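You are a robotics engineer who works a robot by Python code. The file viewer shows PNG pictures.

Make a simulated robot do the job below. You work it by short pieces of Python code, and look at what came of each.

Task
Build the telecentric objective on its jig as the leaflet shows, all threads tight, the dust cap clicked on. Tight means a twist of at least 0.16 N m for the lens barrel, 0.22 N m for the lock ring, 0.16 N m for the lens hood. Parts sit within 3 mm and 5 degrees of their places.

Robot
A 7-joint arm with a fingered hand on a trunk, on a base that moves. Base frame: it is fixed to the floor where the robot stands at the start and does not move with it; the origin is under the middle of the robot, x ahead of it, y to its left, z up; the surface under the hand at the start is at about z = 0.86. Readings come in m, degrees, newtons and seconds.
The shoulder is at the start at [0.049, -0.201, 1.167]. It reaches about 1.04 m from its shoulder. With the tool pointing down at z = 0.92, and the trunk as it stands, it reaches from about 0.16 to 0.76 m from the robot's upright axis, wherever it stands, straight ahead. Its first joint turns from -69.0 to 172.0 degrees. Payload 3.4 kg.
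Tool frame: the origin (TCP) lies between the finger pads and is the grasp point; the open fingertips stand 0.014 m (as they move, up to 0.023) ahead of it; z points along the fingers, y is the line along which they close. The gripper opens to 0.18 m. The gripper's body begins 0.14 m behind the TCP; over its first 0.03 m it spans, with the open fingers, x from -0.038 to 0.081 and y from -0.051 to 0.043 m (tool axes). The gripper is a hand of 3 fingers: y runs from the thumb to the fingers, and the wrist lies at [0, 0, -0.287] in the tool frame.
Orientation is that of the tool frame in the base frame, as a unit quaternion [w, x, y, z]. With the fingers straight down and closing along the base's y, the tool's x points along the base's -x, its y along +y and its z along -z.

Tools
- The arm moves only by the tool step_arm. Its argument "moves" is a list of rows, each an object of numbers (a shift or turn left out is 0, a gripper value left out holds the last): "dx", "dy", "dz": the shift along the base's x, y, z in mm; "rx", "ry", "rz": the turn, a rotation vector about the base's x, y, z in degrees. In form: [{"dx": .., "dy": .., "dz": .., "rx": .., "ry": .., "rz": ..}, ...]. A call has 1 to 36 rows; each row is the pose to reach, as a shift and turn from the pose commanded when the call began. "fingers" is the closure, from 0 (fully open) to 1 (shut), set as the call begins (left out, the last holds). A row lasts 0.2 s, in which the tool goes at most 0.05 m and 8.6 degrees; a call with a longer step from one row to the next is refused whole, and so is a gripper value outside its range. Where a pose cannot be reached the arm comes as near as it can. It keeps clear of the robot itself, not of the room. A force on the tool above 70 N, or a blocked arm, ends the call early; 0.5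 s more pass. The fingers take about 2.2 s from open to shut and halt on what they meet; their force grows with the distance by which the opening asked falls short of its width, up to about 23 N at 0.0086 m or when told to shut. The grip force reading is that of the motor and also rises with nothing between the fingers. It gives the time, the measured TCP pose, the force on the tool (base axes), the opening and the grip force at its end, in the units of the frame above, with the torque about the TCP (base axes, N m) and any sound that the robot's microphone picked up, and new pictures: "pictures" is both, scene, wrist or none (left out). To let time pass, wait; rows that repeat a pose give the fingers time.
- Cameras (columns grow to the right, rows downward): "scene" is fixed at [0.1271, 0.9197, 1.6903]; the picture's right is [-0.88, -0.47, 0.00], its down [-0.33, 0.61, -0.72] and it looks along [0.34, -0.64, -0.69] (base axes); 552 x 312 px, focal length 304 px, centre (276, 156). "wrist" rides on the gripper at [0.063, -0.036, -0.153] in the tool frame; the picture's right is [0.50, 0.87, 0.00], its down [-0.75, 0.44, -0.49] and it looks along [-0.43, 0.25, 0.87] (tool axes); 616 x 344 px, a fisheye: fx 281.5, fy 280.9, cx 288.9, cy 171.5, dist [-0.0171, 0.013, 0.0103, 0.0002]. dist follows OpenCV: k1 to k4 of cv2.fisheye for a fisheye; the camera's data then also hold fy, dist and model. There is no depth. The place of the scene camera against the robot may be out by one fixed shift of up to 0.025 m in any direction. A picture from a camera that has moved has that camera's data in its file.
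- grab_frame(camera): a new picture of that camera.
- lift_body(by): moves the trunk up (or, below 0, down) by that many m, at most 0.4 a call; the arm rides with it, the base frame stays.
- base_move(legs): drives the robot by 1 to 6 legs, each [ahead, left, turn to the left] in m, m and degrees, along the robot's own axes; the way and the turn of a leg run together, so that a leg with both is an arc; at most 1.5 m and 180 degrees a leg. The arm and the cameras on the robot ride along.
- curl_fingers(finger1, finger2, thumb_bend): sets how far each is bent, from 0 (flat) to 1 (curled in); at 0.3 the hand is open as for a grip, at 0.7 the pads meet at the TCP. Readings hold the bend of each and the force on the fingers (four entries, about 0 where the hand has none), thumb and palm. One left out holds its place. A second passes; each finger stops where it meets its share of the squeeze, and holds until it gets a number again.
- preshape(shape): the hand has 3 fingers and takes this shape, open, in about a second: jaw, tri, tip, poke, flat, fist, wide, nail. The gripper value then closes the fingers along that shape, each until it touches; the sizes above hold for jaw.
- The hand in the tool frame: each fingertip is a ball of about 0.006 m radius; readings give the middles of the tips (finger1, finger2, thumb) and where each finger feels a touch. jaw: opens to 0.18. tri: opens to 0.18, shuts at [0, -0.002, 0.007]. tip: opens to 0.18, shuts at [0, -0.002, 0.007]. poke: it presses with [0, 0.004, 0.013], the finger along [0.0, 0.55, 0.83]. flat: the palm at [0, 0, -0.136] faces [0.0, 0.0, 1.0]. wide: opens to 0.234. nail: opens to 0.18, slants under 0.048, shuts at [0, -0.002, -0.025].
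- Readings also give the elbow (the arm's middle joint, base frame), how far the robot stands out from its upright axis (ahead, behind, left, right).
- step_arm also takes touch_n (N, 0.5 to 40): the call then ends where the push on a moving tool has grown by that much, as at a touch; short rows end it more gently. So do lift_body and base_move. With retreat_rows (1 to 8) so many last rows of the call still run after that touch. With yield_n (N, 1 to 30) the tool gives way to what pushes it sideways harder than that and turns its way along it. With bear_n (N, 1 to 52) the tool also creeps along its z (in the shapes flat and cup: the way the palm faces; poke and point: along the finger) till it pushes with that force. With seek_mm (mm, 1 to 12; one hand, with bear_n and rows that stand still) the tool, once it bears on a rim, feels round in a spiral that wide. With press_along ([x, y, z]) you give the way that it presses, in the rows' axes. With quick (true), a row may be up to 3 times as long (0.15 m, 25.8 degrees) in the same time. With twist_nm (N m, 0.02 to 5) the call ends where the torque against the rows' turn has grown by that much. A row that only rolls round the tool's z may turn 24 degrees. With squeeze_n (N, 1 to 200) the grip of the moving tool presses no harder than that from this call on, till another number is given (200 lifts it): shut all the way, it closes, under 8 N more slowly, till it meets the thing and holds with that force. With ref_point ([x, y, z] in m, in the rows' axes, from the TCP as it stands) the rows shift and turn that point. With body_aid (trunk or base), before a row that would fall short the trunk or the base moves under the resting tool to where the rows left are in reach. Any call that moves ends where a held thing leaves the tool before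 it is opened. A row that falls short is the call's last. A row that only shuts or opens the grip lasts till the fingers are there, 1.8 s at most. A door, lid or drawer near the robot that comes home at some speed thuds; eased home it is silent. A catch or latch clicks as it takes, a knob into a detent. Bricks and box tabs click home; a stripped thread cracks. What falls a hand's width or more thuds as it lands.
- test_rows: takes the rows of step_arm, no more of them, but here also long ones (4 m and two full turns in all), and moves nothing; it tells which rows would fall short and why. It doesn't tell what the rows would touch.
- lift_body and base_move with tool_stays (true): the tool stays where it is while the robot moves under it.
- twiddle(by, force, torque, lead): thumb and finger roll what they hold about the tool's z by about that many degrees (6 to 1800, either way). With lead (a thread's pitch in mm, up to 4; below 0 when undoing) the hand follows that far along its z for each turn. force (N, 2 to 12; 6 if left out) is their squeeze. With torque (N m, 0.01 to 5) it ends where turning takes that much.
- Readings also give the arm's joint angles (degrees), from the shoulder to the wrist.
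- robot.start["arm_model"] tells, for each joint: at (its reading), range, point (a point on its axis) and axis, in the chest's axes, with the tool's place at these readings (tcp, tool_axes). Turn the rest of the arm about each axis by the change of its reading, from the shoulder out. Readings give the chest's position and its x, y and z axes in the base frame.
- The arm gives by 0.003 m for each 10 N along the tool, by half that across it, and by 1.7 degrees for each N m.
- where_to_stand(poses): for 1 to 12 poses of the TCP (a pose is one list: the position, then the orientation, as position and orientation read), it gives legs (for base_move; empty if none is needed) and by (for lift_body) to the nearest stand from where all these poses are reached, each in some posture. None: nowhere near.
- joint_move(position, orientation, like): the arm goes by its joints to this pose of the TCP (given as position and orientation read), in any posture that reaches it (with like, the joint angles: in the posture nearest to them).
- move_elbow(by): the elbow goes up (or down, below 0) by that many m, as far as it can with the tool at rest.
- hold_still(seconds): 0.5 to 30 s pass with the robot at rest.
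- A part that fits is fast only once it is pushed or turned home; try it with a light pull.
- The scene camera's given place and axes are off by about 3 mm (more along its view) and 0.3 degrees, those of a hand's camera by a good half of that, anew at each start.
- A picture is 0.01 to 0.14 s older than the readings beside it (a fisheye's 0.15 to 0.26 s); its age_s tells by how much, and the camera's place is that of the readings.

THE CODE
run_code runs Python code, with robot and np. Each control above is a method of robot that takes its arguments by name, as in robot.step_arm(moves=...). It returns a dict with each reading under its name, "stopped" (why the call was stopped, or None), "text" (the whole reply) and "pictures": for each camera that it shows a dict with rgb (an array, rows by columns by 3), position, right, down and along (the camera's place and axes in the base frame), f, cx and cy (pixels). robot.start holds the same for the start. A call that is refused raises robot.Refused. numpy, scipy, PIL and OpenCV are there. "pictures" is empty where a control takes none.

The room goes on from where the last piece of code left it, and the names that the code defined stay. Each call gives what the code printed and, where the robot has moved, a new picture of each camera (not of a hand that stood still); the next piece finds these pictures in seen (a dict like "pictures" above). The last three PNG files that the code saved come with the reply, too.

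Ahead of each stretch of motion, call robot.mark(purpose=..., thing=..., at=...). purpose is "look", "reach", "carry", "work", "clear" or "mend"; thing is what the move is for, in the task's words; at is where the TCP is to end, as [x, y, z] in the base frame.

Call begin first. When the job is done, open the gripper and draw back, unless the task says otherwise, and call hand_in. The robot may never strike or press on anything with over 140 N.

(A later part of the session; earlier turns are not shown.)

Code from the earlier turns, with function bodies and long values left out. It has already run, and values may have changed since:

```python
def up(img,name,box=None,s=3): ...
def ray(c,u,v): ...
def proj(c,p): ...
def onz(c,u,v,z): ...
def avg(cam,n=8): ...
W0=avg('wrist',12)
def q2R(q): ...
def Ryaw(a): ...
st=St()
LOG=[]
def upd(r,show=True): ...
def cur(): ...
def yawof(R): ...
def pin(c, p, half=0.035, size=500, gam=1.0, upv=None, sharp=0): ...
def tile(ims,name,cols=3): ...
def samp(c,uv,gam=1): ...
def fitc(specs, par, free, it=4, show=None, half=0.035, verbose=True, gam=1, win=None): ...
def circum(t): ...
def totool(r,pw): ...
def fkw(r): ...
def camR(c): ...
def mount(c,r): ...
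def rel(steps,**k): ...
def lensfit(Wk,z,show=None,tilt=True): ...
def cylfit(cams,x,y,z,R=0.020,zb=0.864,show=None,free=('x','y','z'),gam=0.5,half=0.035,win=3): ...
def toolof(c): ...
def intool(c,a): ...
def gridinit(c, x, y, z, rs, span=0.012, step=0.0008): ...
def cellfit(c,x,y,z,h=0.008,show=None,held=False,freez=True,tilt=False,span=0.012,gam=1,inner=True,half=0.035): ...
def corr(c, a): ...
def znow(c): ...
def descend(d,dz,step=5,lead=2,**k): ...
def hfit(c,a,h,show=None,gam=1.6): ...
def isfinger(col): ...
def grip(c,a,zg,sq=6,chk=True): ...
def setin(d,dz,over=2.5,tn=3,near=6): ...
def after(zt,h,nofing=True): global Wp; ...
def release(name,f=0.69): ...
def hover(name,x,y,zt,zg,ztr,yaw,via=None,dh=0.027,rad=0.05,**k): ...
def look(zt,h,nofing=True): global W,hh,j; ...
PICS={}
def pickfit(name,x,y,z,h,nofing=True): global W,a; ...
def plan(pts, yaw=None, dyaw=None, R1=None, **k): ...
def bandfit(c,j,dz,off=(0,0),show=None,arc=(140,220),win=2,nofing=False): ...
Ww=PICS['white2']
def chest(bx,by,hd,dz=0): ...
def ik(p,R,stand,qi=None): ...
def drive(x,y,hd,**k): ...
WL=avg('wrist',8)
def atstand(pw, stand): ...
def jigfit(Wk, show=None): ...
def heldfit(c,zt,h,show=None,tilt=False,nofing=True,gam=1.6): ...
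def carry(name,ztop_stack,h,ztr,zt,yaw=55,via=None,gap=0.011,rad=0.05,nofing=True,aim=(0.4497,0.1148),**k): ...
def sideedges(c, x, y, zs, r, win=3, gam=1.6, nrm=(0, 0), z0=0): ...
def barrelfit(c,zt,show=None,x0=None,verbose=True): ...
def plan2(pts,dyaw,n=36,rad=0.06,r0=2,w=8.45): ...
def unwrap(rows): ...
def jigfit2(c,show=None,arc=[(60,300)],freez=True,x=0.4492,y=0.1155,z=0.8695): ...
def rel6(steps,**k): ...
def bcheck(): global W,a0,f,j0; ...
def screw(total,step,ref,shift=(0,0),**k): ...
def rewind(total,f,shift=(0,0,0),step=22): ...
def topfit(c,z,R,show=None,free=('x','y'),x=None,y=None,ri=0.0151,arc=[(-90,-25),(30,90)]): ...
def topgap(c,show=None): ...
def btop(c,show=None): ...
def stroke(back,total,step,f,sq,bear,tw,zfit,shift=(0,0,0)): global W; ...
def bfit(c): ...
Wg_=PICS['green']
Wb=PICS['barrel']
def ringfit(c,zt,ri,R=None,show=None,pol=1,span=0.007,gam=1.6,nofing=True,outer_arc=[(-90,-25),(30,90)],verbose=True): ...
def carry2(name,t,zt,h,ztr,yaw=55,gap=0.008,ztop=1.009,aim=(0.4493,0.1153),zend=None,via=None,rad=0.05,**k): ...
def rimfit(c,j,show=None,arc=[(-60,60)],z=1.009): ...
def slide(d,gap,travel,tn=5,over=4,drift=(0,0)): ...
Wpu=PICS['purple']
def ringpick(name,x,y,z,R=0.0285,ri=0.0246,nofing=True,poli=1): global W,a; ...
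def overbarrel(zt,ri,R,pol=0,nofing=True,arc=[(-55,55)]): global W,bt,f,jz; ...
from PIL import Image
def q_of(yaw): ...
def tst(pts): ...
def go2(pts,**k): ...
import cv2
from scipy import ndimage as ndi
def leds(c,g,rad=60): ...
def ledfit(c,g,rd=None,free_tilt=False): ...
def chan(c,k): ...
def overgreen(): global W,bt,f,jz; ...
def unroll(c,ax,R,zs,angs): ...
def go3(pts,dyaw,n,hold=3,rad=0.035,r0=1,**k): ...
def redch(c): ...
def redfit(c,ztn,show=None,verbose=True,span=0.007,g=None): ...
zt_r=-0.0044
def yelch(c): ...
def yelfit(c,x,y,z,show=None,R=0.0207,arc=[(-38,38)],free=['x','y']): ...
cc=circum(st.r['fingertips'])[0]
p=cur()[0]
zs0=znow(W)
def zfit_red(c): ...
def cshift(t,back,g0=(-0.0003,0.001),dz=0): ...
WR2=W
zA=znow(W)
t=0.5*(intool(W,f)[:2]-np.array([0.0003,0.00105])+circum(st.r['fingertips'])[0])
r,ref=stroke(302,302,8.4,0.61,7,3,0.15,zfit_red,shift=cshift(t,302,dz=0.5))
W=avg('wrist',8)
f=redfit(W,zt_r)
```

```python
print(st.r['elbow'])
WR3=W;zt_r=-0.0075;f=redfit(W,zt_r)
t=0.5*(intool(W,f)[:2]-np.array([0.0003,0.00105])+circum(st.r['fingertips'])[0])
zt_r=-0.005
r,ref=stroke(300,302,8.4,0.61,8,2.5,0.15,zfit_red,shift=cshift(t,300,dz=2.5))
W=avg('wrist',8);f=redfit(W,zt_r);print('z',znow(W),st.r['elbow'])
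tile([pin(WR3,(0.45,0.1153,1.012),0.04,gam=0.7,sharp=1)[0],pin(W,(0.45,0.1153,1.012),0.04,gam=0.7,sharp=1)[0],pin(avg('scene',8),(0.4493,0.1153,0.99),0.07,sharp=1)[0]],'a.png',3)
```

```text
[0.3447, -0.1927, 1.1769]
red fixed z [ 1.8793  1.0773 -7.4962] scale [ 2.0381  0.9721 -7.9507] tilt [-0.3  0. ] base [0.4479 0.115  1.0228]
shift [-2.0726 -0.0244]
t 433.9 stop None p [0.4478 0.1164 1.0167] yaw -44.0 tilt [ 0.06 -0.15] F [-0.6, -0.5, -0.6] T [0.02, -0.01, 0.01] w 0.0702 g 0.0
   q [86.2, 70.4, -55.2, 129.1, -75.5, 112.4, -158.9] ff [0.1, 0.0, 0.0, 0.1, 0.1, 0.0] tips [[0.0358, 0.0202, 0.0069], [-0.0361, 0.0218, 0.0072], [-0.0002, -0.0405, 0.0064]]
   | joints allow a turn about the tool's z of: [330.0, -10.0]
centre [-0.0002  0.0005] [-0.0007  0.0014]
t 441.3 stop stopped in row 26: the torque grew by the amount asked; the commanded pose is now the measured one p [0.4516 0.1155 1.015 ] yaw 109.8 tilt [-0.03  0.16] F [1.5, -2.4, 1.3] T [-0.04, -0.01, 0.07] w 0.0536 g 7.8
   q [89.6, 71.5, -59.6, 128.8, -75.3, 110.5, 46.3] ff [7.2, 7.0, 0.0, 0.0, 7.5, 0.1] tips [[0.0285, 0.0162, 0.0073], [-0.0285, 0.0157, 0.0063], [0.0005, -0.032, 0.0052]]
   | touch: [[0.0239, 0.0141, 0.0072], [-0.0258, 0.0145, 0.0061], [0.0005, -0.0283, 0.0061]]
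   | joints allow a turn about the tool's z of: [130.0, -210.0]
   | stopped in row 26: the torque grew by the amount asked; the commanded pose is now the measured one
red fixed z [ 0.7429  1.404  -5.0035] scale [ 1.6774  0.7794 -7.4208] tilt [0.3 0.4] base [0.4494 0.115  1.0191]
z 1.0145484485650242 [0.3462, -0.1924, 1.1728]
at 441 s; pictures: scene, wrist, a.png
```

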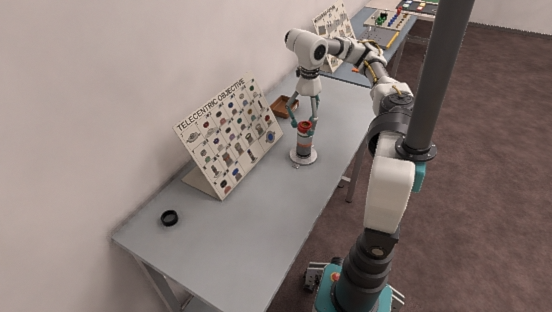

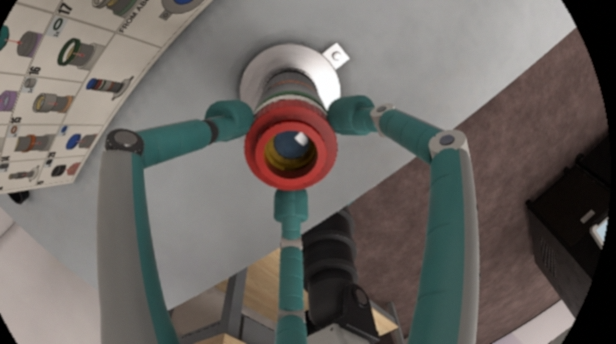

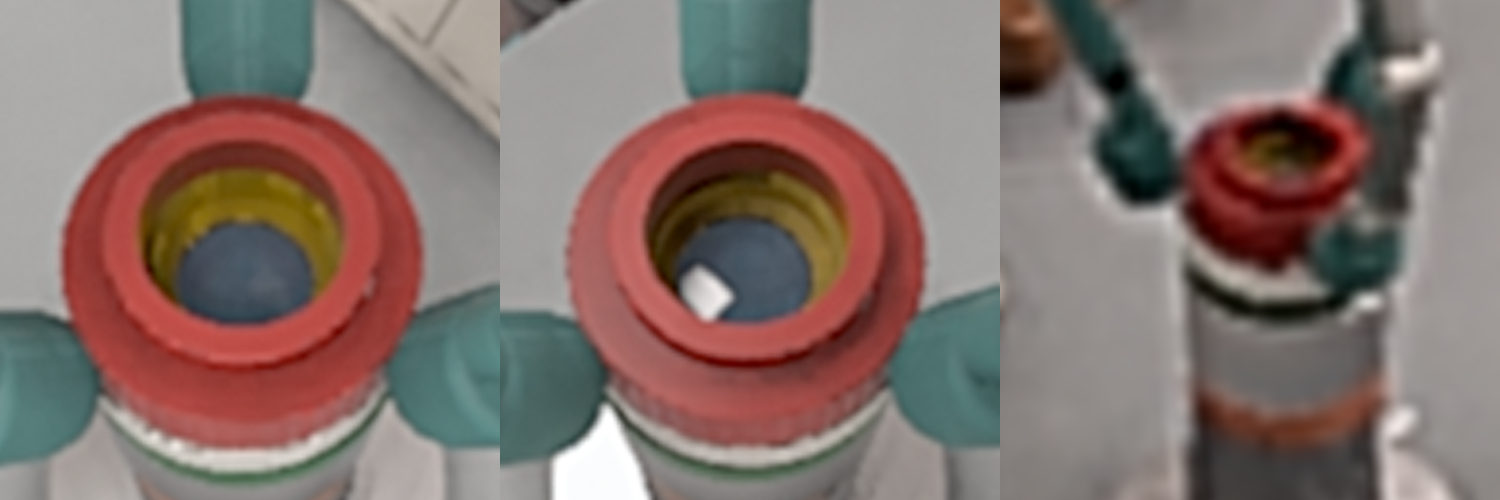

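```python
zt_r=-0.007;f=redfit(W,zt_r);t=0.5*(intool(W,f)[:2]-np.array([0.0003,0.00105])+circum(st.r['fingertips'])[0])
r=upd(robot.step_arm(moves=[dict(dx=0.25,dy=-0.4)]*3,fingers=1.0,squeeze_n=14))
y0=yawof(cur()[1]);T0=st.r['torque'][2]
r=screw(45,1.8,t,twist_nm=0.25)
print('turned',y0-yawof(cur()[1]));print(r['text'][:1500])
```

```text
red fixed z [ 1.4968  0.8847 -7.0071] scale [ 1.6759  0.782  -7.4167] tilt [0.3 0.5] base [0.4502 0.1145 1.0211]
t 442.2 stop None p [0.4515 0.1153 1.015 ] yaw 110.0 tilt [0.01 0.41] F [0.9, -1.8, 1.5] T [0.01, -0.04, 0.05] w 0.0532 g 13.8
   q [89.6, 71.6, -59.5, 128.8, -75.2, 110.4, 45.9] ff [12.4, 12.1, 0.0, 0.0, 13.3, 0.0] tips [[0.0264, 0.0156, 0.0074], [-0.0286, 0.0165, 0.0062], [0.0006, -0.0304, 0.0055]]
   | mean force: [1.83, -1.54, 0.94]
   | touch: [[0.0243, 0.0139, 0.0074], [-0.0242, 0.0133, 0.0053], [-0.0004, -0.0285, 0.0061]]
   | joints allow a turn about the tool's z of: [130.0, -210.0]
t 448.1 stop stopped in row 23: the torque grew by the amount asked; the commanded pose is now the measured one p [0.4515 0.1153 1.015 ] yaw 72.8 tilt [-0.3   0.21] F [0.2, -2.8, 1.2] T [-0.02, 0.04, 0.21] w 0.0527 g 13.9
   q [90.1, 71.5, -60.3, 128.6, -75.2, 110.4, 83.2] ff [12.4, 12.8, 0.0, 0.0, 13.7, 0.0] tips [[0.0264, 0.0156, 0.0074], [-0.0286, 0.0165, 0.0062], [0.0006, -0.0304, 0.0055]]
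   | touch: [[0.0251, 0.014, 0.0067], [-0.0251, 0.0138, 0.0065], [-0.0005, -0.0268, 0.0064]]
   | joints allow a turn about the tool's z of: [90.0, -250.0]
   | stopped in row 23: the torque grew by the amount asked; the commanded pose is now the measured one
turned 37.29084167903336
t: 448.1
position: [0.4515, 0.1153, 1.015]
orientation: [-0.001, -0.593, 0.805, 0.003]
wrist_force: [0.2, -2.8, 1.2]
torque: [-0.02, 0.04, 0.21]
gripper_width: 0.0527
grasp_force: 13.9
shape: jaw
bend: [0.59, 0.59, 0.58]
finger forces: [12.4, 12.8, 0.0, 0.0, 13.7, 0.0]
fingertips: [[0.0264, 0.0156, 0.0074], [-0.0286, 0.0165, 0.0062], [0.0006, -0.0304, 0.0055]]
touch: [[0.0251, 0.014, 0.0067], [-0.0251, 0.0138, 0.0065], [-0.0005, -0.0268, 0.0064]]
joint angles: [90.1, 71.5, -60.3, 128.6, -75.2, 110.4, 83.2]
elbow: [0.3463, -0.1936, 1.1726]
joints allow a turn about the tool's z of: [90.0, -250.0]
trunk travel left (down, up): [-0.279, 0.263]
robot x, y, heading: [0.0844, 0.3352, 6.5]
stands out: [0.448, 0.265, 0.257, 0.642]
chest position: [0.1171, 0.3349, 1.1721]
chest axes: [[0.989, 0.1146, -0.0935], [-0.1145, 0.9934, 0.0057], [0.0935, 0.005, 0.9956]]
stopped in row 23: the torque grew by the amount asked; the commanded pose is now the measured one
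at 448 s; pictures: scene, wrist
```

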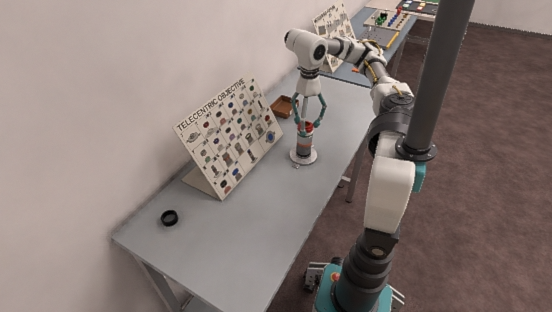

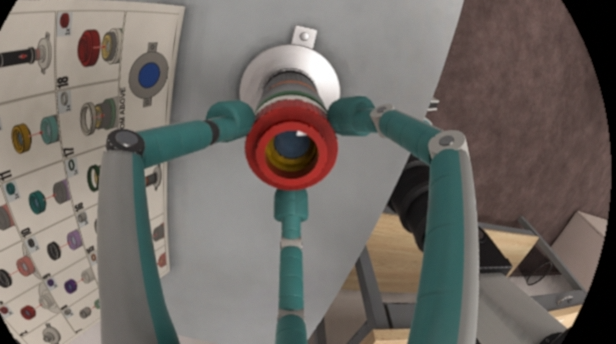

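```python
W=avg('wrist',6);f=redfit(W,zt_r);t=0.5*(intool(W,f)[:2]-np.array([0.0003,0.00105])+circum(st.r['fingertips'])[0])
y0=yawof(cur()[1])
R=cur()[1];rp=R@np.array([t[0],t[1],0.007])
rows=[dict(dy=-0.3*min(1,(i+1)/2),rz=-a) for i,a in enumerate([1.5,3,4.5,6,7.5,9,9,9])]
r=upd(robot.step_arm(moves=rows,ref_point=[float(x) for x in rp],twist_nm=0.2))
print('turned',y0-yawof(cur()[1]))
r=upd(robot.hold_still(seconds=0.5))
```

```text
red fixed z [ 1.8485  1.2925 -7.0077] scale [ 2.0098  1.1916 -7.465 ] tilt [-0.7 -0.7] base [0.4484 0.1134 1.0222]
t 451.1 stop None p [0.4514 0.1146 1.0143] yaw 64.0 tilt [-0.34  0.33] F [-1.4, -2.4, -0.1] T [0.0, 0.01, 0.37] w 0.0535 g 13.9
   q [90.2, 71.8, -60.4, 128.6, -75.0, 110.2, 91.7] ff [11.4, 13.7, 0.1, 0.1, 12.9, 0.0] tips [[0.0264, 0.0156, 0.0074], [-0.0286, 0.0165, 0.0062], [0.0006, -0.0304, 0.0055]]
   | mean force: [-0.75, -2.13, 0.43]
   | touch: [[0.024, 0.0138, 0.0067], [-0.0249, 0.015, 0.0074], [-0.0001, -0.028, 0.006]]
   | joints allow a turn about the tool's z of: [80.0, -260.0]
turned 8.743604354422345
t 451.6 stop None p [0.4513 0.1146 1.0143] yaw 64.0 tilt [-0.34  0.33] F [-1.5, -2.0, -0.5] T [0.02, -0.05, 0.35] w 0.0535 g 14.2
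   q [90.2, 71.8, -60.4, 128.6, -75.0, 110.2, 91.7] ff [11.7, 13.5, 0.0, 0.0, 13.2, 0.0] tips [[0.0264, 0.0156, 0.0074], [-0.0286, 0.0165, 0.0062], [0.0006, -0.0304, 0.0055]]
   | mean force: [-1.71, -2.24, 0.55]
   | touch: [[0.0242, 0.014, 0.0071], [-0.0246, 0.0144, 0.0066], [-0.0014, -0.0285, 0.0061]]
at 452 s; pictures: scene, wrist
```

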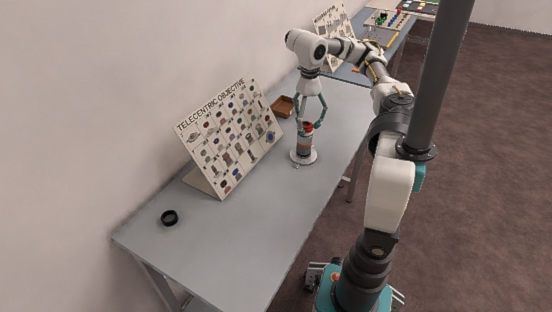

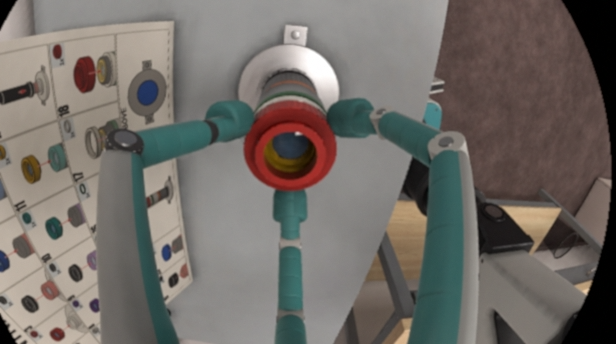

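```python
for l in LOG:
    if l['position'][0]>0.58 and l['position'][1]>0.4:
        b=l['robot x, y, heading'];h=np.radians(b[2]);al=(np.array(l['position'][:2])-b[:2])@np.array([np.cos(h),np.sin(h)])
        print(l['t'],l['position'],'yaw %.0f'%yawof(q2R(l['orientation'])),l['stands out'],'beyond tcp %.3f'%(l['stands out'][0]-al),l['gripper_width'],l['joint angles'])
Wh=PICS['white']
im=up(Wh['rgb'],2) if False else cv2.resize(Wh['rgb'],None,fx=2,fy=2,interpolation=cv2.INTER_CUBIC)
for xw,col in ((0.78,(255,0,0)),(0.80,(0,255,0)),(0.82,(0,0,255))):
    for u in proj(Wh,[(xw,y,0.8604) for y in np.arange(0.45,0.9,0.02)]): cv2.circle(im,(int(u[0]*2),int(u[1]*2)),2,col,-1)
    for u in proj(Wh,[(xw,y,0.0) for y in np.arange(0.3,2.0,0.05)]): cv2.circle(im,(int(u[0]*2),int(u[1]*2)),1,col,-1)
Image.fromarray(im).save('w.png')
t=tst([(0.4513,0.1146,1.05,64),(0.46,0.22,1.05,100),(0.50,0.48,0.97,200),(0.62,0.57,0.93,240),(0.7075,0.5955,0.915,240),(0.7075,0.5955,0.877,240)])
```

```text
359.8 [0.5972, 0.6049, 0.8983] yaw 55 [0.646, 0.264, 0.289, 0.266] beyond tcp 0.106 0.0764 [97.1, -5.5, -89.6, 61.9, -88.9, 91.0, 109.3]
361.9 [0.5981, 0.6006, 0.8738] yaw 55 [0.646, 0.264, 0.284, 0.266] beyond tcp 0.106 0.0757 [95.3, -4.8, -90.7, 62.5, -90.0, 89.2, 109.2]
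363.4 [0.599, 0.6005, 0.8746] yaw 55 [0.647, 0.264, 0.281, 0.266] beyond tcp 0.106 0.0532 [95.3, -4.8, -90.8, 62.4, -90.0, 89.2, 109.1]
every row is in reach
at 452 s; pictures: scene, wrist, w.png
```

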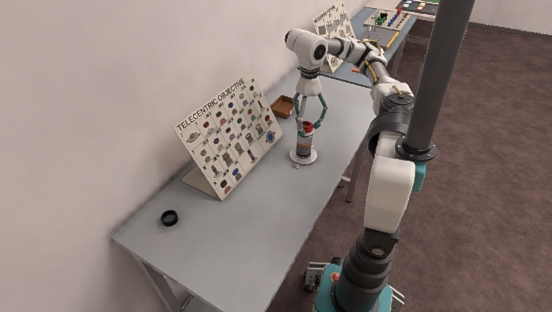

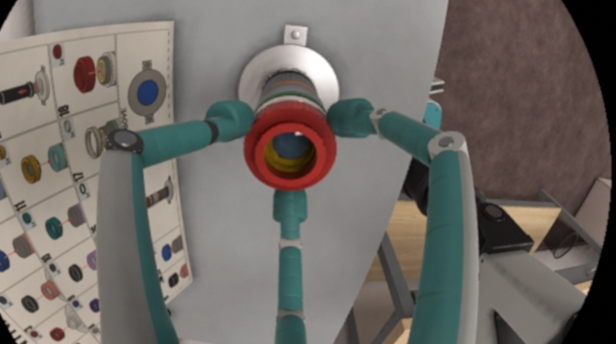

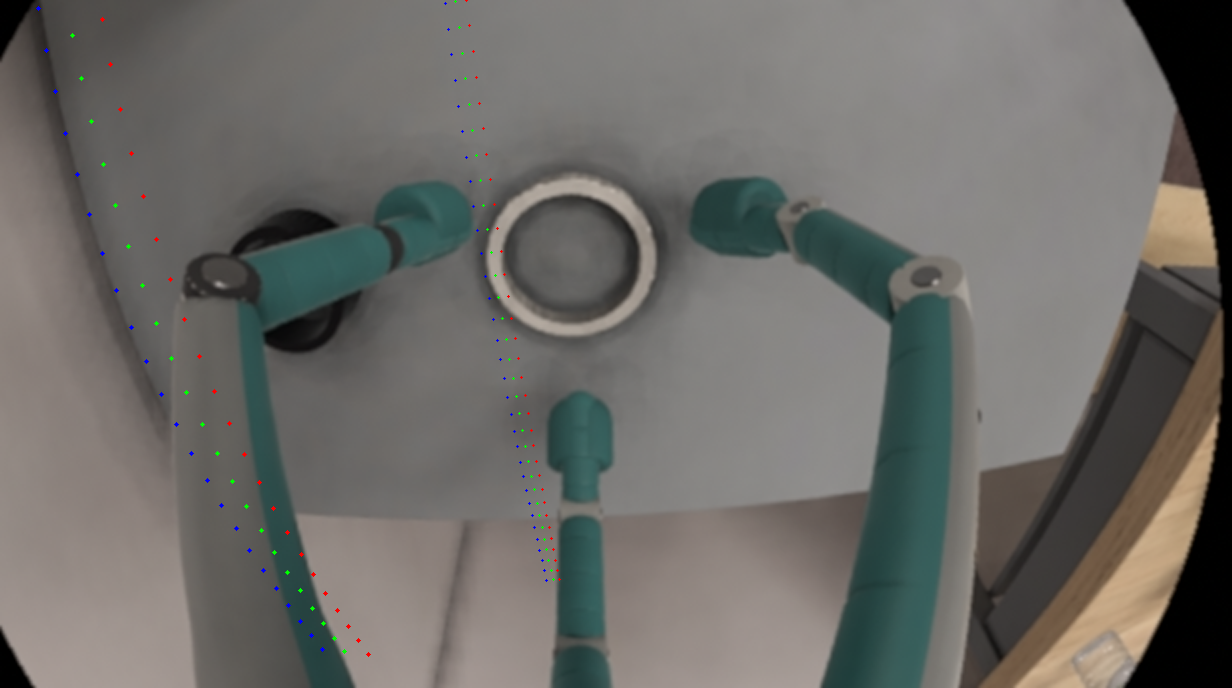

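```python
L=dict(PICS);L.update(W0=W0,Wb=Wb,Wg_=Wg_,Ww=Ww,Wpu=Wpu,WL=WL,WR3=WR3)
ims=[]
for n,c in L.items():
    if not isinstance(c,dict) or 'rgb' not in c: print(n,type(c));continue
    im=c['rgb'].copy();cv2.putText(im,n,(5,20),0,0.7,(255,255,0),2);ims.append(im);print(n,np.round(c['position'],3),round(yawof(toolof(c)[1])))
while len(ims)%3: ims.append(np.zeros_like(ims[0]))
Image.fromarray(np.vstack([np.hstack(ims[i:i+3]) for i in range(0,len(ims),3)])).save('a.png')
```

```text
green [ 0.34  -0.497  1.051] 55
white2 [ 0.311 -0.303  1.064] 55
left [0.484 0.478 1.164] 68
purple [0.501 0.601 1.057] 68
black2 [0.513 0.183 1.053] 45
teal [0.41  0.198 1.057] 55
yellow [0.324 0.022 1.056] 44
barrel [ 0.634 -0.507  1.172] 10
b1 [0.425 0.148 1.306] -82
b2 [0.404 0.173 1.292] -82
b787 [0.42  0.05  1.156] 36
grey [ 0.426 -0.399  1.092] 55
orange [0.485 0.414 1.048] 60
silver [ 0.456 -0.233  1.075] 53
white [0.59  0.531 1.053] 55
red [ 0.432 -0.028  1.059] -175
W0 [ 0.387 -0.127  1.345] 0
Wb [ 0.634 -0.507  1.172] 10
Wg_ [ 0.393 -0.51   1.054] 30
Ww [ 0.311 -0.303  1.064] 55
Wpu [0.501 0.601 1.057] 68
WL [0.484 0.478 1.164] 68
WR3 [0.399 0.063 1.17 ] 16
at 452 s; pictures: none, as the robot has not moved
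```

```python
ims=[]
for n in ['left','purple','orange','b1','barrel','W0']:
    im=L[n]['rgb'].copy();cv2.putText(im,n,(5,20),0,0.7,(255,255,0),2);ims.append(im)
Image.fromarray(np.vstack([np.hstack(ims[i:i+2]) for i in range(0,len(ims),2)])).save('b.png')
```

```text
at 452 s; pictures: b.png
```

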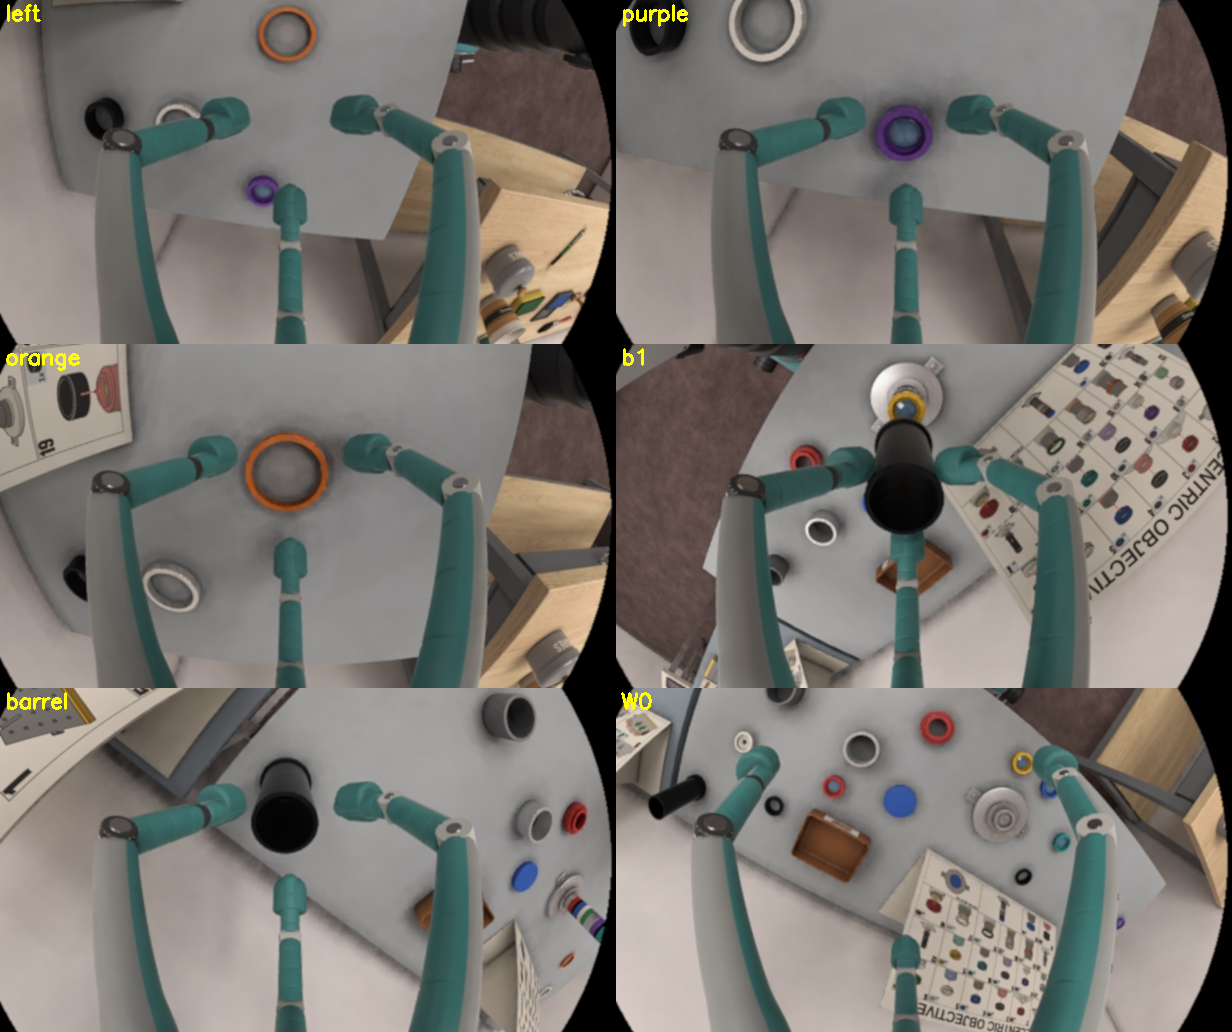

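```python
def darkline(c,v0,v1,u0,u1,w=10):
    g=ndi.gaussian_filter(c['rgb'].astype(float).mean(2),1.2);out=[]
    for v in range(v0,v1,2):
        uc=int(round(u0+(u1-u0)*(v-v0)/(v1-v0)));s=g[v,uc-w:uc+w+1];s=s-np.linspace(s[0],s[-1],len(s));k=int(np.clip(s.argmin(),1,len(s)-2))
        dk=0.5*(s[k-1]-s[k+1])/(s[k-1]-2*s[k]+s[k+1]+1e-9);out.append((uc-w+k+dk,v))
    return out
A=[];B=[]
for n,a_ in (('left',(222,246,179,162)),('purple',(205,260,186,146)),('orange',(316,340,180,172)),('white',(266,340,232,219))):
    c=L[n];P_=darkline(c,*a_);az=[np.arctan2(*ray(c,*u)[1][[1,0]]) for u in P_];m=np.median(az);print(n,np.degrees(m).round(2),np.degrees(np.std(az)).round(2))
    nn=np.array([-np.sin(m),np.cos(m)]);A.append(nn);B.append(nn@c['position'][:2])
s=np.linalg.lstsq(np.array(A),np.array(B),rcond=None);print('corner',s[0],np.array(A)@s[0]-B)
print('table corner left',onz(L['left'],67,189,0.8604),onz(L['left'],384,240,0.8604),'edge',onz(L['left'],42,60,0.8604))
print('table right',onz(L['barrel'],198,808-688,0.8604),onz(L['barrel'],400,975-688,0.8604))
```

```text
left 64.34 0.04
purple 62.14 15.51
orange 65.4 0.86
white 69.78 0.04
corner [0.8797 1.3036] [ 0.0004 -0.0067  0.0111 -0.0049]
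table corner left [0.823  0.731  0.8604] [0.2992 0.7491 0.8604] edge [0.8217 0.5185 0.8604]
table right [ 0.7829 -0.5219  0.8604] [ 0.8241 -0.0592  0.8604]
at 452 s; pictures: none, as the robot has not moved
```

```python
rows=[]
for l in LOG:
    b=l['robot x, y, heading'];h=np.radians(b[2]);hv=np.array([np.cos(h),np.sin(h)]);R=q2R(l['orientation']);w=np.array(l['position'])-0.287*R[:,2]
    al=(w[:2]-b[:2])@hv;d=w-np.array(l['elbow']);az=np.degrees(np.arctan2(d[1],d[0]))-b[2];camd=(210+yawof(R)-b[2]+180)%360-180
    rows.append((round(az),round(l['stands out'][0]-al,3),round(camd),round(l['joint angles'][4]),round(l['joint angles'][5]),l['gripper_width']))
seen_=set()
for r_ in sorted(rows):
    k=(r_[0]//3,round(r_[1],2))
    if k not in seen_ and abs(r_[2])>60 and r_[5]<0.09: seen_.add(k);print(r_)
```

```text
(-39, np.float64(0.108), -102, -90, 89, 0.0534)
(-2, np.float64(0.066), -140, -90, 103, 0.0625)
(-1, np.float64(0.063), -140, -89, 100, 0.0448)
(6, np.float64(0.061), -103, -94, 98, 0.0547)
(23, np.float64(0.063), -120, -90, 91, 0.0349)
(27, np.float64(0.071), -95, -88, 90, 0.0557)
(31, np.float64(0.074), -130, -85, 88, 0.0565)
(31, np.float64(0.077), -130, -85, 85, 0.036)
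(36, np.float64(0.08), -95, -88, 92, 0.0529)
(39, np.float64(0.091), -103, -74, 116, 0.0745)
(49, np.float64(0.096), -95, -88, 86, 0.0562)
(52, np.float64(0.098), -95, -82, 91, 0.0644)
(60, np.float64(0.099), -102, -78, 91, 0.052)
(62, np.float64(0.106), -101, -75, 105, 0.0764)
(63, np.float64(0.106), -101, -76, 106, 0.0764)
(66, np.float64(0.109), 161, -76, 114, 0.0527)
(69, np.float64(0.109), -95, -89, 89, 0.0341)
(72, np.float64(0.106), -102, -90, 89, 0.0532)
(78, np.float64(0.106), -95, -82, 84, 0.0377)
(79, np.float64(0.105), -95, -81, 86, 0.0572)
(81, np.float64(0.112), -114, -54, 68, 0.0455)
(85, np.float64(0.105), -95, -75, 93, 0.0572)
(85, np.float64(0.108), -95, -79, 88, 0.0305)
(87, np.float64(0.108), -95, -82, 84, 0.0381)
(90, np.float64(0.112), 128, -69, 89, 0.0453)
(91, np.float64(0.115), -95, -76, 92, 0.0328)
(99, np.float64(0.14), -95, -81, 83, 0.0601)
(103, np.float64(0.154), -90, -84, 81, 0.0346)
(103, np.float64(0.156), -90, -81, 83, 0.0561)
(112, np.float64(0.202), -106, -83, 83, 0.0586)
at 452 s; pictures: none, as the robot has not moved
```

```python
r=release('red lock ring',0.60)
robot.mark(purpose='reach',thing='lens hood',at=[0.7075,0.5955,0.879])
p=cur()[0]
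r=go3([(p[0],p[1],1.052),(0.46,0.22,1.05),(0.505,0.50,0.97),(0.66,0.585,0.925),(0.7075,0.5955,0.922),(0.7075,0.5955,0.908)],206,29,r0=2)
if r:
    W=avg('wrist',8);PICS['hood']=W;print(r['stands out'],r['elbow'])
    tile([pin(W,(0.7075,0.5955,0.875),0.045,gam=0.55,sharp=1)[0]],'a.png',1)
```

```text
t 460.1 stop None p [0.7102 0.5973 0.9074] yaw -90.6 tilt [-0.16  0.33] F [-0.5, 0.0, 0.0] T [-0.03, 0.01, -0.01] w 0.0726 g 0.0
   q [96.5, -11.9, -87.1, 33.2, -91.4, 92.2, -127.7] ff [0.0, 0.1, 0.1, 0.0, 0.0, 0.0] tips [[0.0357, 0.0215, 0.0076], [-0.0364, 0.0207, 0.0073], [0.0009, -0.0418, 0.0062]]
   | mean force: [-0.16, 0.14, -0.05]
   | joints allow a turn about the tool's z of: [300.0, -40.0]
[0.744, 0.263, 0.275, 0.272] [0.5094, 0.2948, 1.1802]
at 460 s; pictures: scene, wrist, a.png
```

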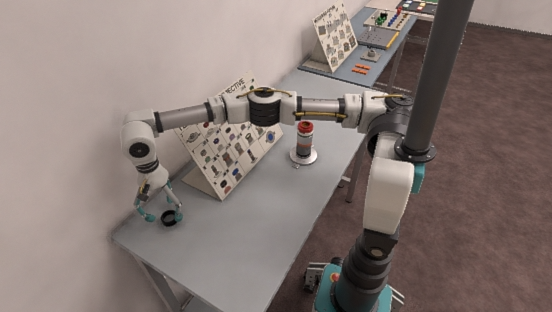

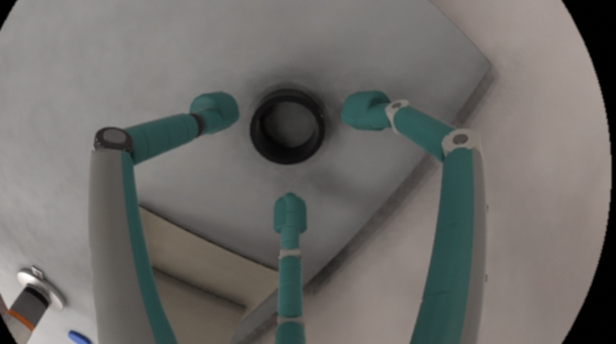

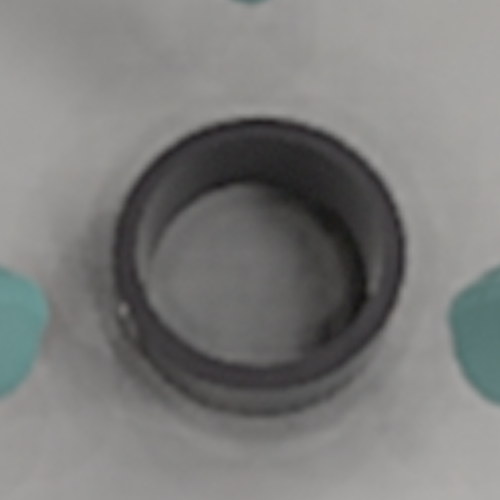

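```python
sh=[]
x,y=gridinit(W,0.7075,0.5955,0.881,[(0.026,0,-85,85),(0.0215,0,120,240)],0.008,0.0005);print(x,y)
sp=[dict(c=W,r='R',arc=[(-90,90)],pol=1,gam=1.0,minG=1,win=2.5),dict(c=W,r='ri',arc=[(125,235)],pol=-1,gam=1.0,minG=1,win=2.5),
    dict(c=W,r='R',z=0.8604,arc=[(135,225)],pol=1,gam=1.0,minG=1,win=2.5),dict(c=W,r='ri',z=0.8604,arc=[(-60,75)],pol=-1,gam=1.0,minG=0.7,win=2.5)]
a=fitc(sp,dict(x=x,y=y,z=0.881,R=0.026,ri=0.0215),['x','y','z','R','ri'],it=6,show=sh,half=0.036,gam=0.55)
print(intool(W,a)*1000,toolof(W)[0])
sh.append(pin(W,(a['x'],a['y'],0.875),0.033,gam=0.4,sharp=1)[0]);tile(sh,'a.png',2)
```

```text
0.7050000000000001 0.5960000000000001
{'x': 0.70535, 'y': 0.59607, 'z': 0.88021, 'R': 0.02578, 'ri': 0.02112} n [46, 20, 23, 22] med|res| px 0.10
[ 2.494  -2.2753 25.855 ] [0.7076 0.5934 0.906 ]
at 460 s; pictures: a.png
```

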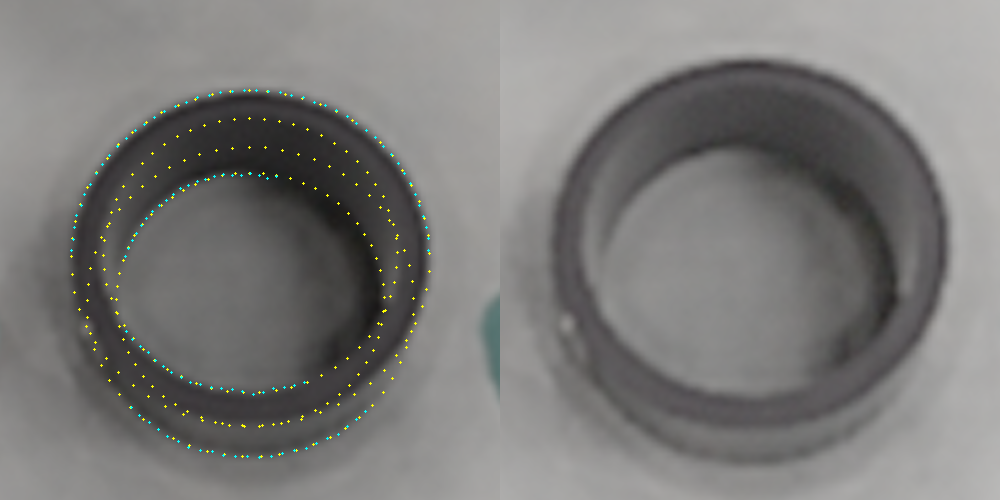

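```python
HOOD=dict(a)
ok=grip(W,a,0.880,7)
def hoodfit(c,zt,show=None,verbose=True,span=0.006,inner=True):
    p,Rt=toolof(c);g=p+Rt@np.array([0,0.002,zt])
    x,y=gridinit(c,g[0],g[1],g[2],[(0.0258,0,-90,-25),(0.0258,0,25,90),(0.0211,0,125,235)],span,0.0004)
    sp=[dict(c=c,r='R',arc=[(-95,-22),(22,95)],pol=1,minG=1,win=2.2),dict(c=c,r='ri',arc=[(125,235)],pol=-1,minG=1,win=2.2)]
    if inner: sp.append(dict(c=c,r='ri',z=lambda p:p['z']-0.0198,arc=[(-55,55)],pol=-1,minG=1,win=2.2))
    f=fitc(sp,dict(x=x,y=y,z=g[2],R=0.02578,ri=0.02112,nx=0,ny=0),['x','y'],it=6,verbose=False,show=show,half=0.038,gam=0.55)
    b=fitc(sp,f,['x','y','z'],it=4,verbose=False)
    if verbose: print('hood fixed z',intool(c,f)*1000,'scale',intool(c,b)*1000,'base',np.array([f['x'],f['y'],f['z']]))
    return f
if ok:
    W=avg('wrist',8);zt_h=toolof(W)[0][2]-0.8802;print(toolof(W)[0],zt_h);sh=[]
    f=hoodfit(W,zt_h,sh);print(circum(st.r['fingertips']));tile(sh,'a.png',1)
```

```text
corr [-2.74    3.3234]
t 461.7 stop None p [0.7054 0.598  0.882 ] yaw -90.6 tilt [-0.16  0.33] F [-0.5, -0.6, -0.5] T [0.0, -0.01, 0.01] w 0.0726 g 0.0
   q [94.4, -12.0, -88.0, 33.6, -92.2, 90.2, -127.1] ff [0.0, 0.0, 0.1, 0.0, 0.0, 0.1] tips [[0.0357, 0.0215, 0.0076], [-0.0364, 0.0207, 0.0073], [0.0009, -0.0418, 0.0062]]
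   | joints allow a turn about the tool's z of: [300.0, -40.0]
still there? 0.78
t 463.1 stop None p [0.7056 0.5978 0.8816] yaw -90.6 tilt [-0.16  0.33] F [-0.7, 1.2, 0.3] T [0.01, -0.02, -0.01] w 0.0469 g 7.2
   q [94.4, -12.0, -88.0, 33.6, -92.2, 90.2, -127.1] ff [5.5, 5.9, 0.0, 0.1, 5.9, 0.1] tips [[0.0254, 0.0156, 0.0065], [-0.0271, 0.0158, 0.0076], [0.0004, -0.0287, 0.0076]]
   | mean force: [0.01, -0.02, 0.11]
   | touch: [[0.0221, 0.0121, 0.0066], [-0.0242, 0.0126, 0.0071], [-0.0012, -0.0251, 0.007]]
   | joints allow a turn about the tool's z of: [300.0, -40.0]
[0.7055 0.5968 0.8797] -0.0004673525139572421
hood fixed z [ 0.2563  1.2921 -0.4652] scale [ 0.6637  0.8804 -1.6944] base [0.7068 0.597  0.8802]
(array([-0.0009,  0.0012]), np.float64(0.029969109077770284))
at 463 s; pictures: scene, wrist, a.png
```

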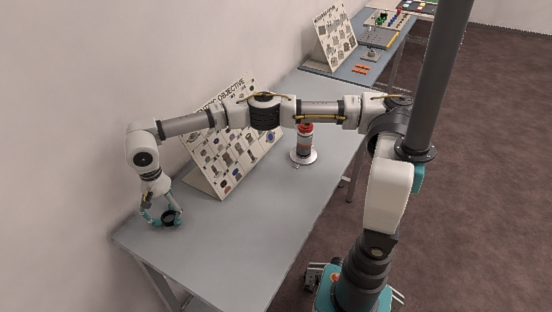

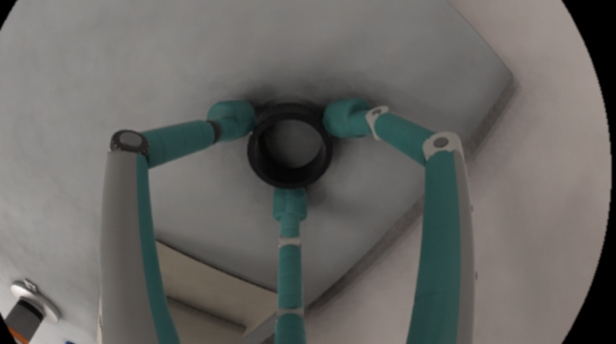

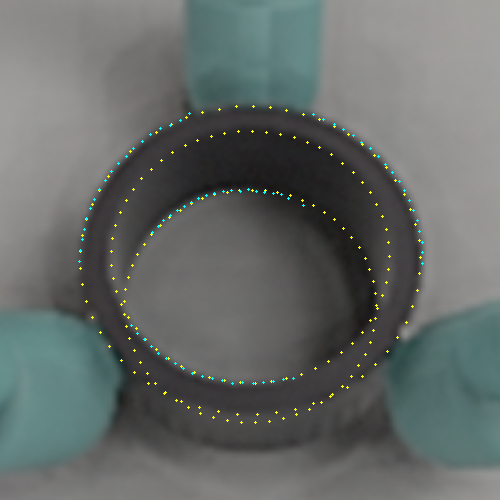

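```python
zt_h=-0.0012;t=np.array([0.0005,0.0011,0])
o=Ryaw(316)@(t-np.array([0.0003,0.00105,0]));AX2=np.array([0.4495,0.1158])
x,y=AX2[0]-o[0],AX2[1]-o[1]
robot.mark(purpose='carry',thing='lens hood',at=[float(x),float(y),1.037])
p=cur()[0]
r=go3([(p[0]-0.002,p[1]-0.001,0.91),(0.66,0.585,0.925),(0.505,0.50,0.97),(0.458,0.22,1.059),(x,y,1.059),(x,y,1.048)],46.6,23,r0=5)
if r:
    W=avg('wrist',10);sh=[];f=hoodfit(W,zt_h,sh,inner=False)
    jz=jigfit2(W,sh,arc=[(105,160),(200,255)]);print('jig - ring',(jz['x']-f['x'])*1000,(jz['y']-f['y'])*1000)
    sh.append(pin(W,(jz['x'],jz['y'],1.025),0.04,gam=0.6,sharp=1)[0]);tile(sh,'a.png',3)
```

```text
t 468.9 stop None p [0.4491 0.1127 1.0474] yaw -44.3 tilt [ 0.38 -0.28] F [0.4, 0.6, -1.0] T [-0.01, -0.02, 0.01] w 0.0475 g 7.0
   q [104.4, 71.7, -71.2, 127.0, -70.9, 110.1, -160.1] ff [6.2, 7.2, 0.0, 0.0, 7.1, 0.1] tips [[0.0252, 0.0139, 0.0071], [-0.0274, 0.0148, 0.0072], [0.0004, -0.0287, 0.0076]]
   | mean force: [-0.3, 0.18, -0.57]
   | touch: [[0.0214, 0.0122, 0.0068], [-0.0232, 0.0129, 0.0073], [-0.0011, -0.0252, 0.008]]
   | joints allow a turn about the tool's z of: [330.0, -10.0]
hood fixed z [-0.1465  1.3719 -1.1994] scale [ 0.3781  1.0573 -2.2384] base [0.4508 0.1136 1.0484]
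{'x': 0.45058, 'y': 0.11507, 'z': 0.86809, 'R': 0.055} n [28] med|res| px 0.09
jig - ring -0.177617874946856 1.493416591455285
at 469 s; pictures: scene, wrist, a.png
```

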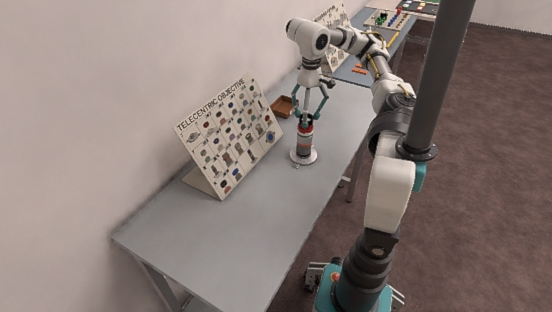

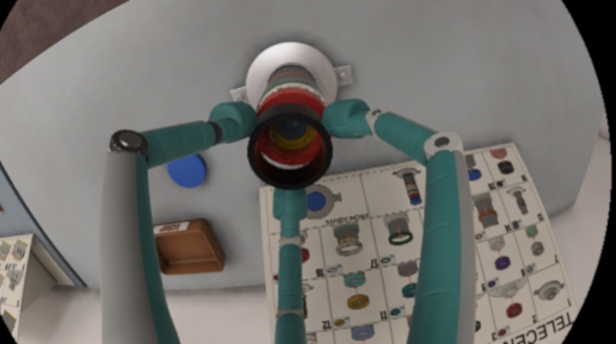

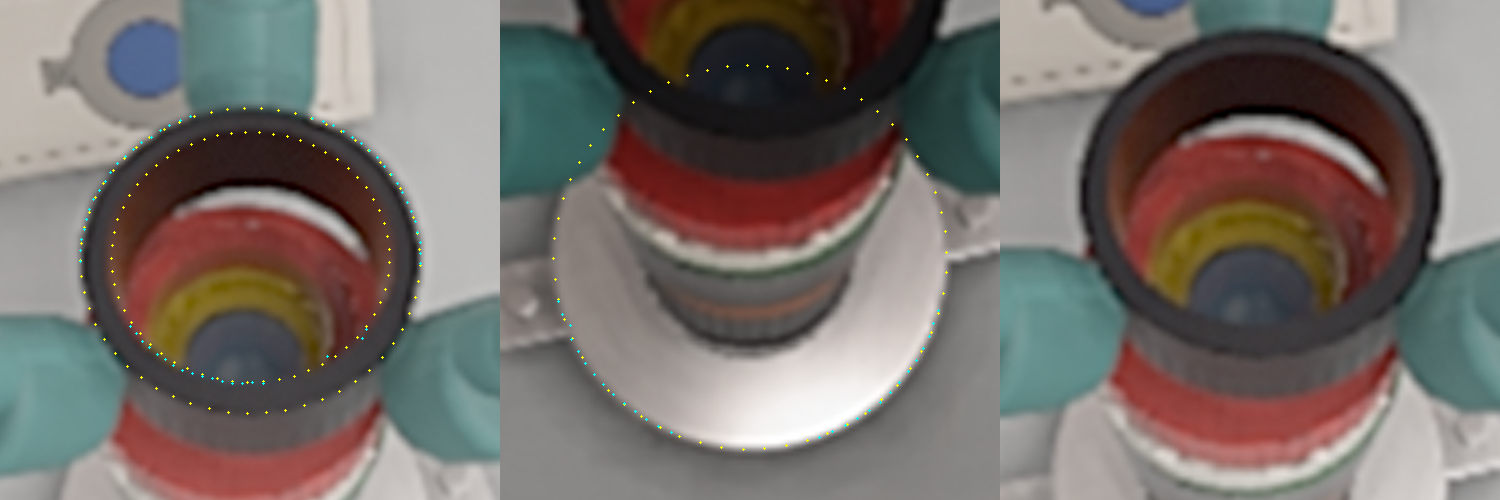

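```python
def ch(c,k):
    d=dict(c);d['f32']=np.repeat(c['f32'][...,k:k+1],3,2);d['rgb']=d['f32'].astype(np.uint8);return d
def hood_vs_red(W,zt_h,far=[(-40,25)],low=[(-50,15)]):
    sh=[];Wg=ch(W,1);f=hoodfit(W,zt_h,None,inner=False,verbose=False)
    sp=[dict(c=Wg,r='R',arc=[(-95,-25),(25,95)],pol=1,minG=1,win=2.2,nofing=False),dict(c=Wg,r='ri',z=lambda p:p['z']-0.0198,arc=low,pol=-1,minG=8,win=2.5,nofing=False),
        dict(c=ch(W,0),r='R',z=lambda p:p['z']-0.0198,arc=[(140,220)],pol=1,minG=2,win=2.5,nofing=False)]
    h=fitc(sp,f,['x','y'],it=6,show=sh,half=0.038,gam=0.6);h2=fitc(sp,h,['x','y','z'],it=4)
    jz=jigfit2(W,[],arc=[(105,160),(200,255)]);dzc=float(np.clip(jz['z']-0.8695,-0.002,0.002))*0.7
    sp=[dict(c=Wg,r='R',arc=far,pol=1,minG=8,win=3,nofing=False),dict(c=Wg,r='R',z=lambda p:p['z']-0.0162,arc=[(130,230)],pol=1,minG=5,win=3,nofing=False)]
    rd=fitc(sp,dict(x=jz['x'],y=jz['y'],z=1.0158+dzc,R=0.02814),['x','y'],it=6,show=sh,half=0.038,gam=0.6);rd2=fitc(sp,rd,['x','y','z'],it=4)
    for n,o,hh in (('jig',jz,h),('red',rd,h),('red free z',rd2,h2)): print(n,'- hood',round((o['x']-hh['x'])*1000,2),round((o['y']-hh['y'])*1000,2))
    print('gap',(h['z']-0.0198-rd['z']-0.0062)*1000,(h2['z']-0.0198-rd2['z']-0.0062)*1000);tile(sh,'a.png',3);return h,rd
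h,rd=hood_vs_red(W,zt_h,far=[(-35,20)],low=[(-50,25)])
```

```text
{'x': 0.45091, 'y': 0.11349, 'z': 1.0484, 'R': 0.02578, 'ri': 0.02112, 'nx': 0.0, 'ny': 0.0} n [36, 19, 21] med|res| px 0.32
{'x': 0.4502, 'y': 0.11366, 'z': 1.04943, 'R': 0.02578, 'ri': 0.02112, 'nx': 0.0, 'ny': 0.0} n [35, 19, 21] med|res| px 0.20
{'x': 0.45058, 'y': 0.11507, 'z': 0.86809, 'R': 0.055} n [28] med|res| px 0.09
{'x': 0.44938, 'y': 0.11612, 'z': 1.01481, 'R': 0.02814} n [14, 26] med|res| px 0.20
{'x': 0.44942, 'y': 0.11607, 'z': 1.01468, 'R': 0.02814} n [14, 26] med|res| px 0.19
jig - hood -0.33 1.59
red - hood -1.53 2.64
red free z - hood -0.78 2.41
gap 7.585913992149012 8.748977395976336
at 469 s; pictures: a.png
```

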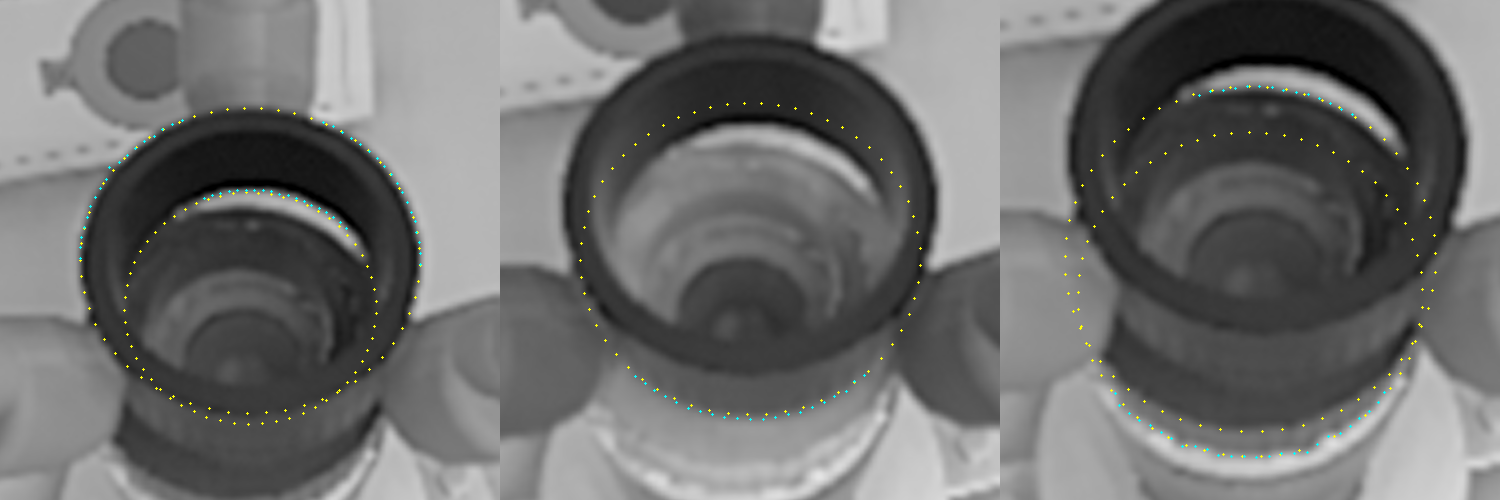

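```python
z0=znow(W)
zs=[1.2,2.6,4,5.5,7,8.4,9.8,11.2,12.6,14,15.4,16.8]
r=rel([(-1.0*min(1,(i+1)/2),2.2*min(1,(i+1)/2),-z) for i,z in enumerate(zs)],touch_n=3.5)
W=avg('wrist',8);print('travel',(z0-znow(W))*1000,znow(W));f=hoodfit(W,zt_h,None,inner=False)
tile([pin(W,(0.4495,0.1158,1.025),0.04,gam=0.6,sharp=1)[0],pin(avg('scene',8),(0.4493,0.1153,1.01),0.07,gam=0.7,sharp=1)[0]],'a.png',2)
```

```text
t 471.4 stop stopped in row 10: the force on the tool changed by as much as was asked; the commanded pose now lies on the row's line, as far along as the tool got p [0.4497 0.1173 1.0375] yaw -44.3 tilt [ 0.38 -0.28] F [0.0, -1.3, -1.3] T [-0.01, 0.01, 0.03] w 0.0482 g 7.3
   q [106.4, 72.0, -74.4, 128.0, -71.1, 108.4, -159.8] ff [5.6, 7.4, 0.0, 0.1, 7.0, 0.0] tips [[0.0233, 0.0134, 0.0075], [-0.0274, 0.0148, 0.0072], [0.0004, -0.0287, 0.0076]]
   | touch: [[0.0209, 0.0123, 0.0072], [-0.0244, 0.0131, 0.0076], [-0.0006, -0.0262, 0.0066]]
   | joints allow a turn about the tool's z of: [330.0, -10.0]
   | stopped in row 10: the force on the tool changed by as much as was asked; the commanded pose now lies on the row's line, as far along as the tool got
travel 9.653938006465301 1.0376451397710174
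hood fixed z [-0.9639  0.9282 -1.1952] scale [-0.5574  0.6924 -2.0349] base [0.4495 0.1163 1.039 ]
at 471 s; pictures: scene, wrist, a.png
```

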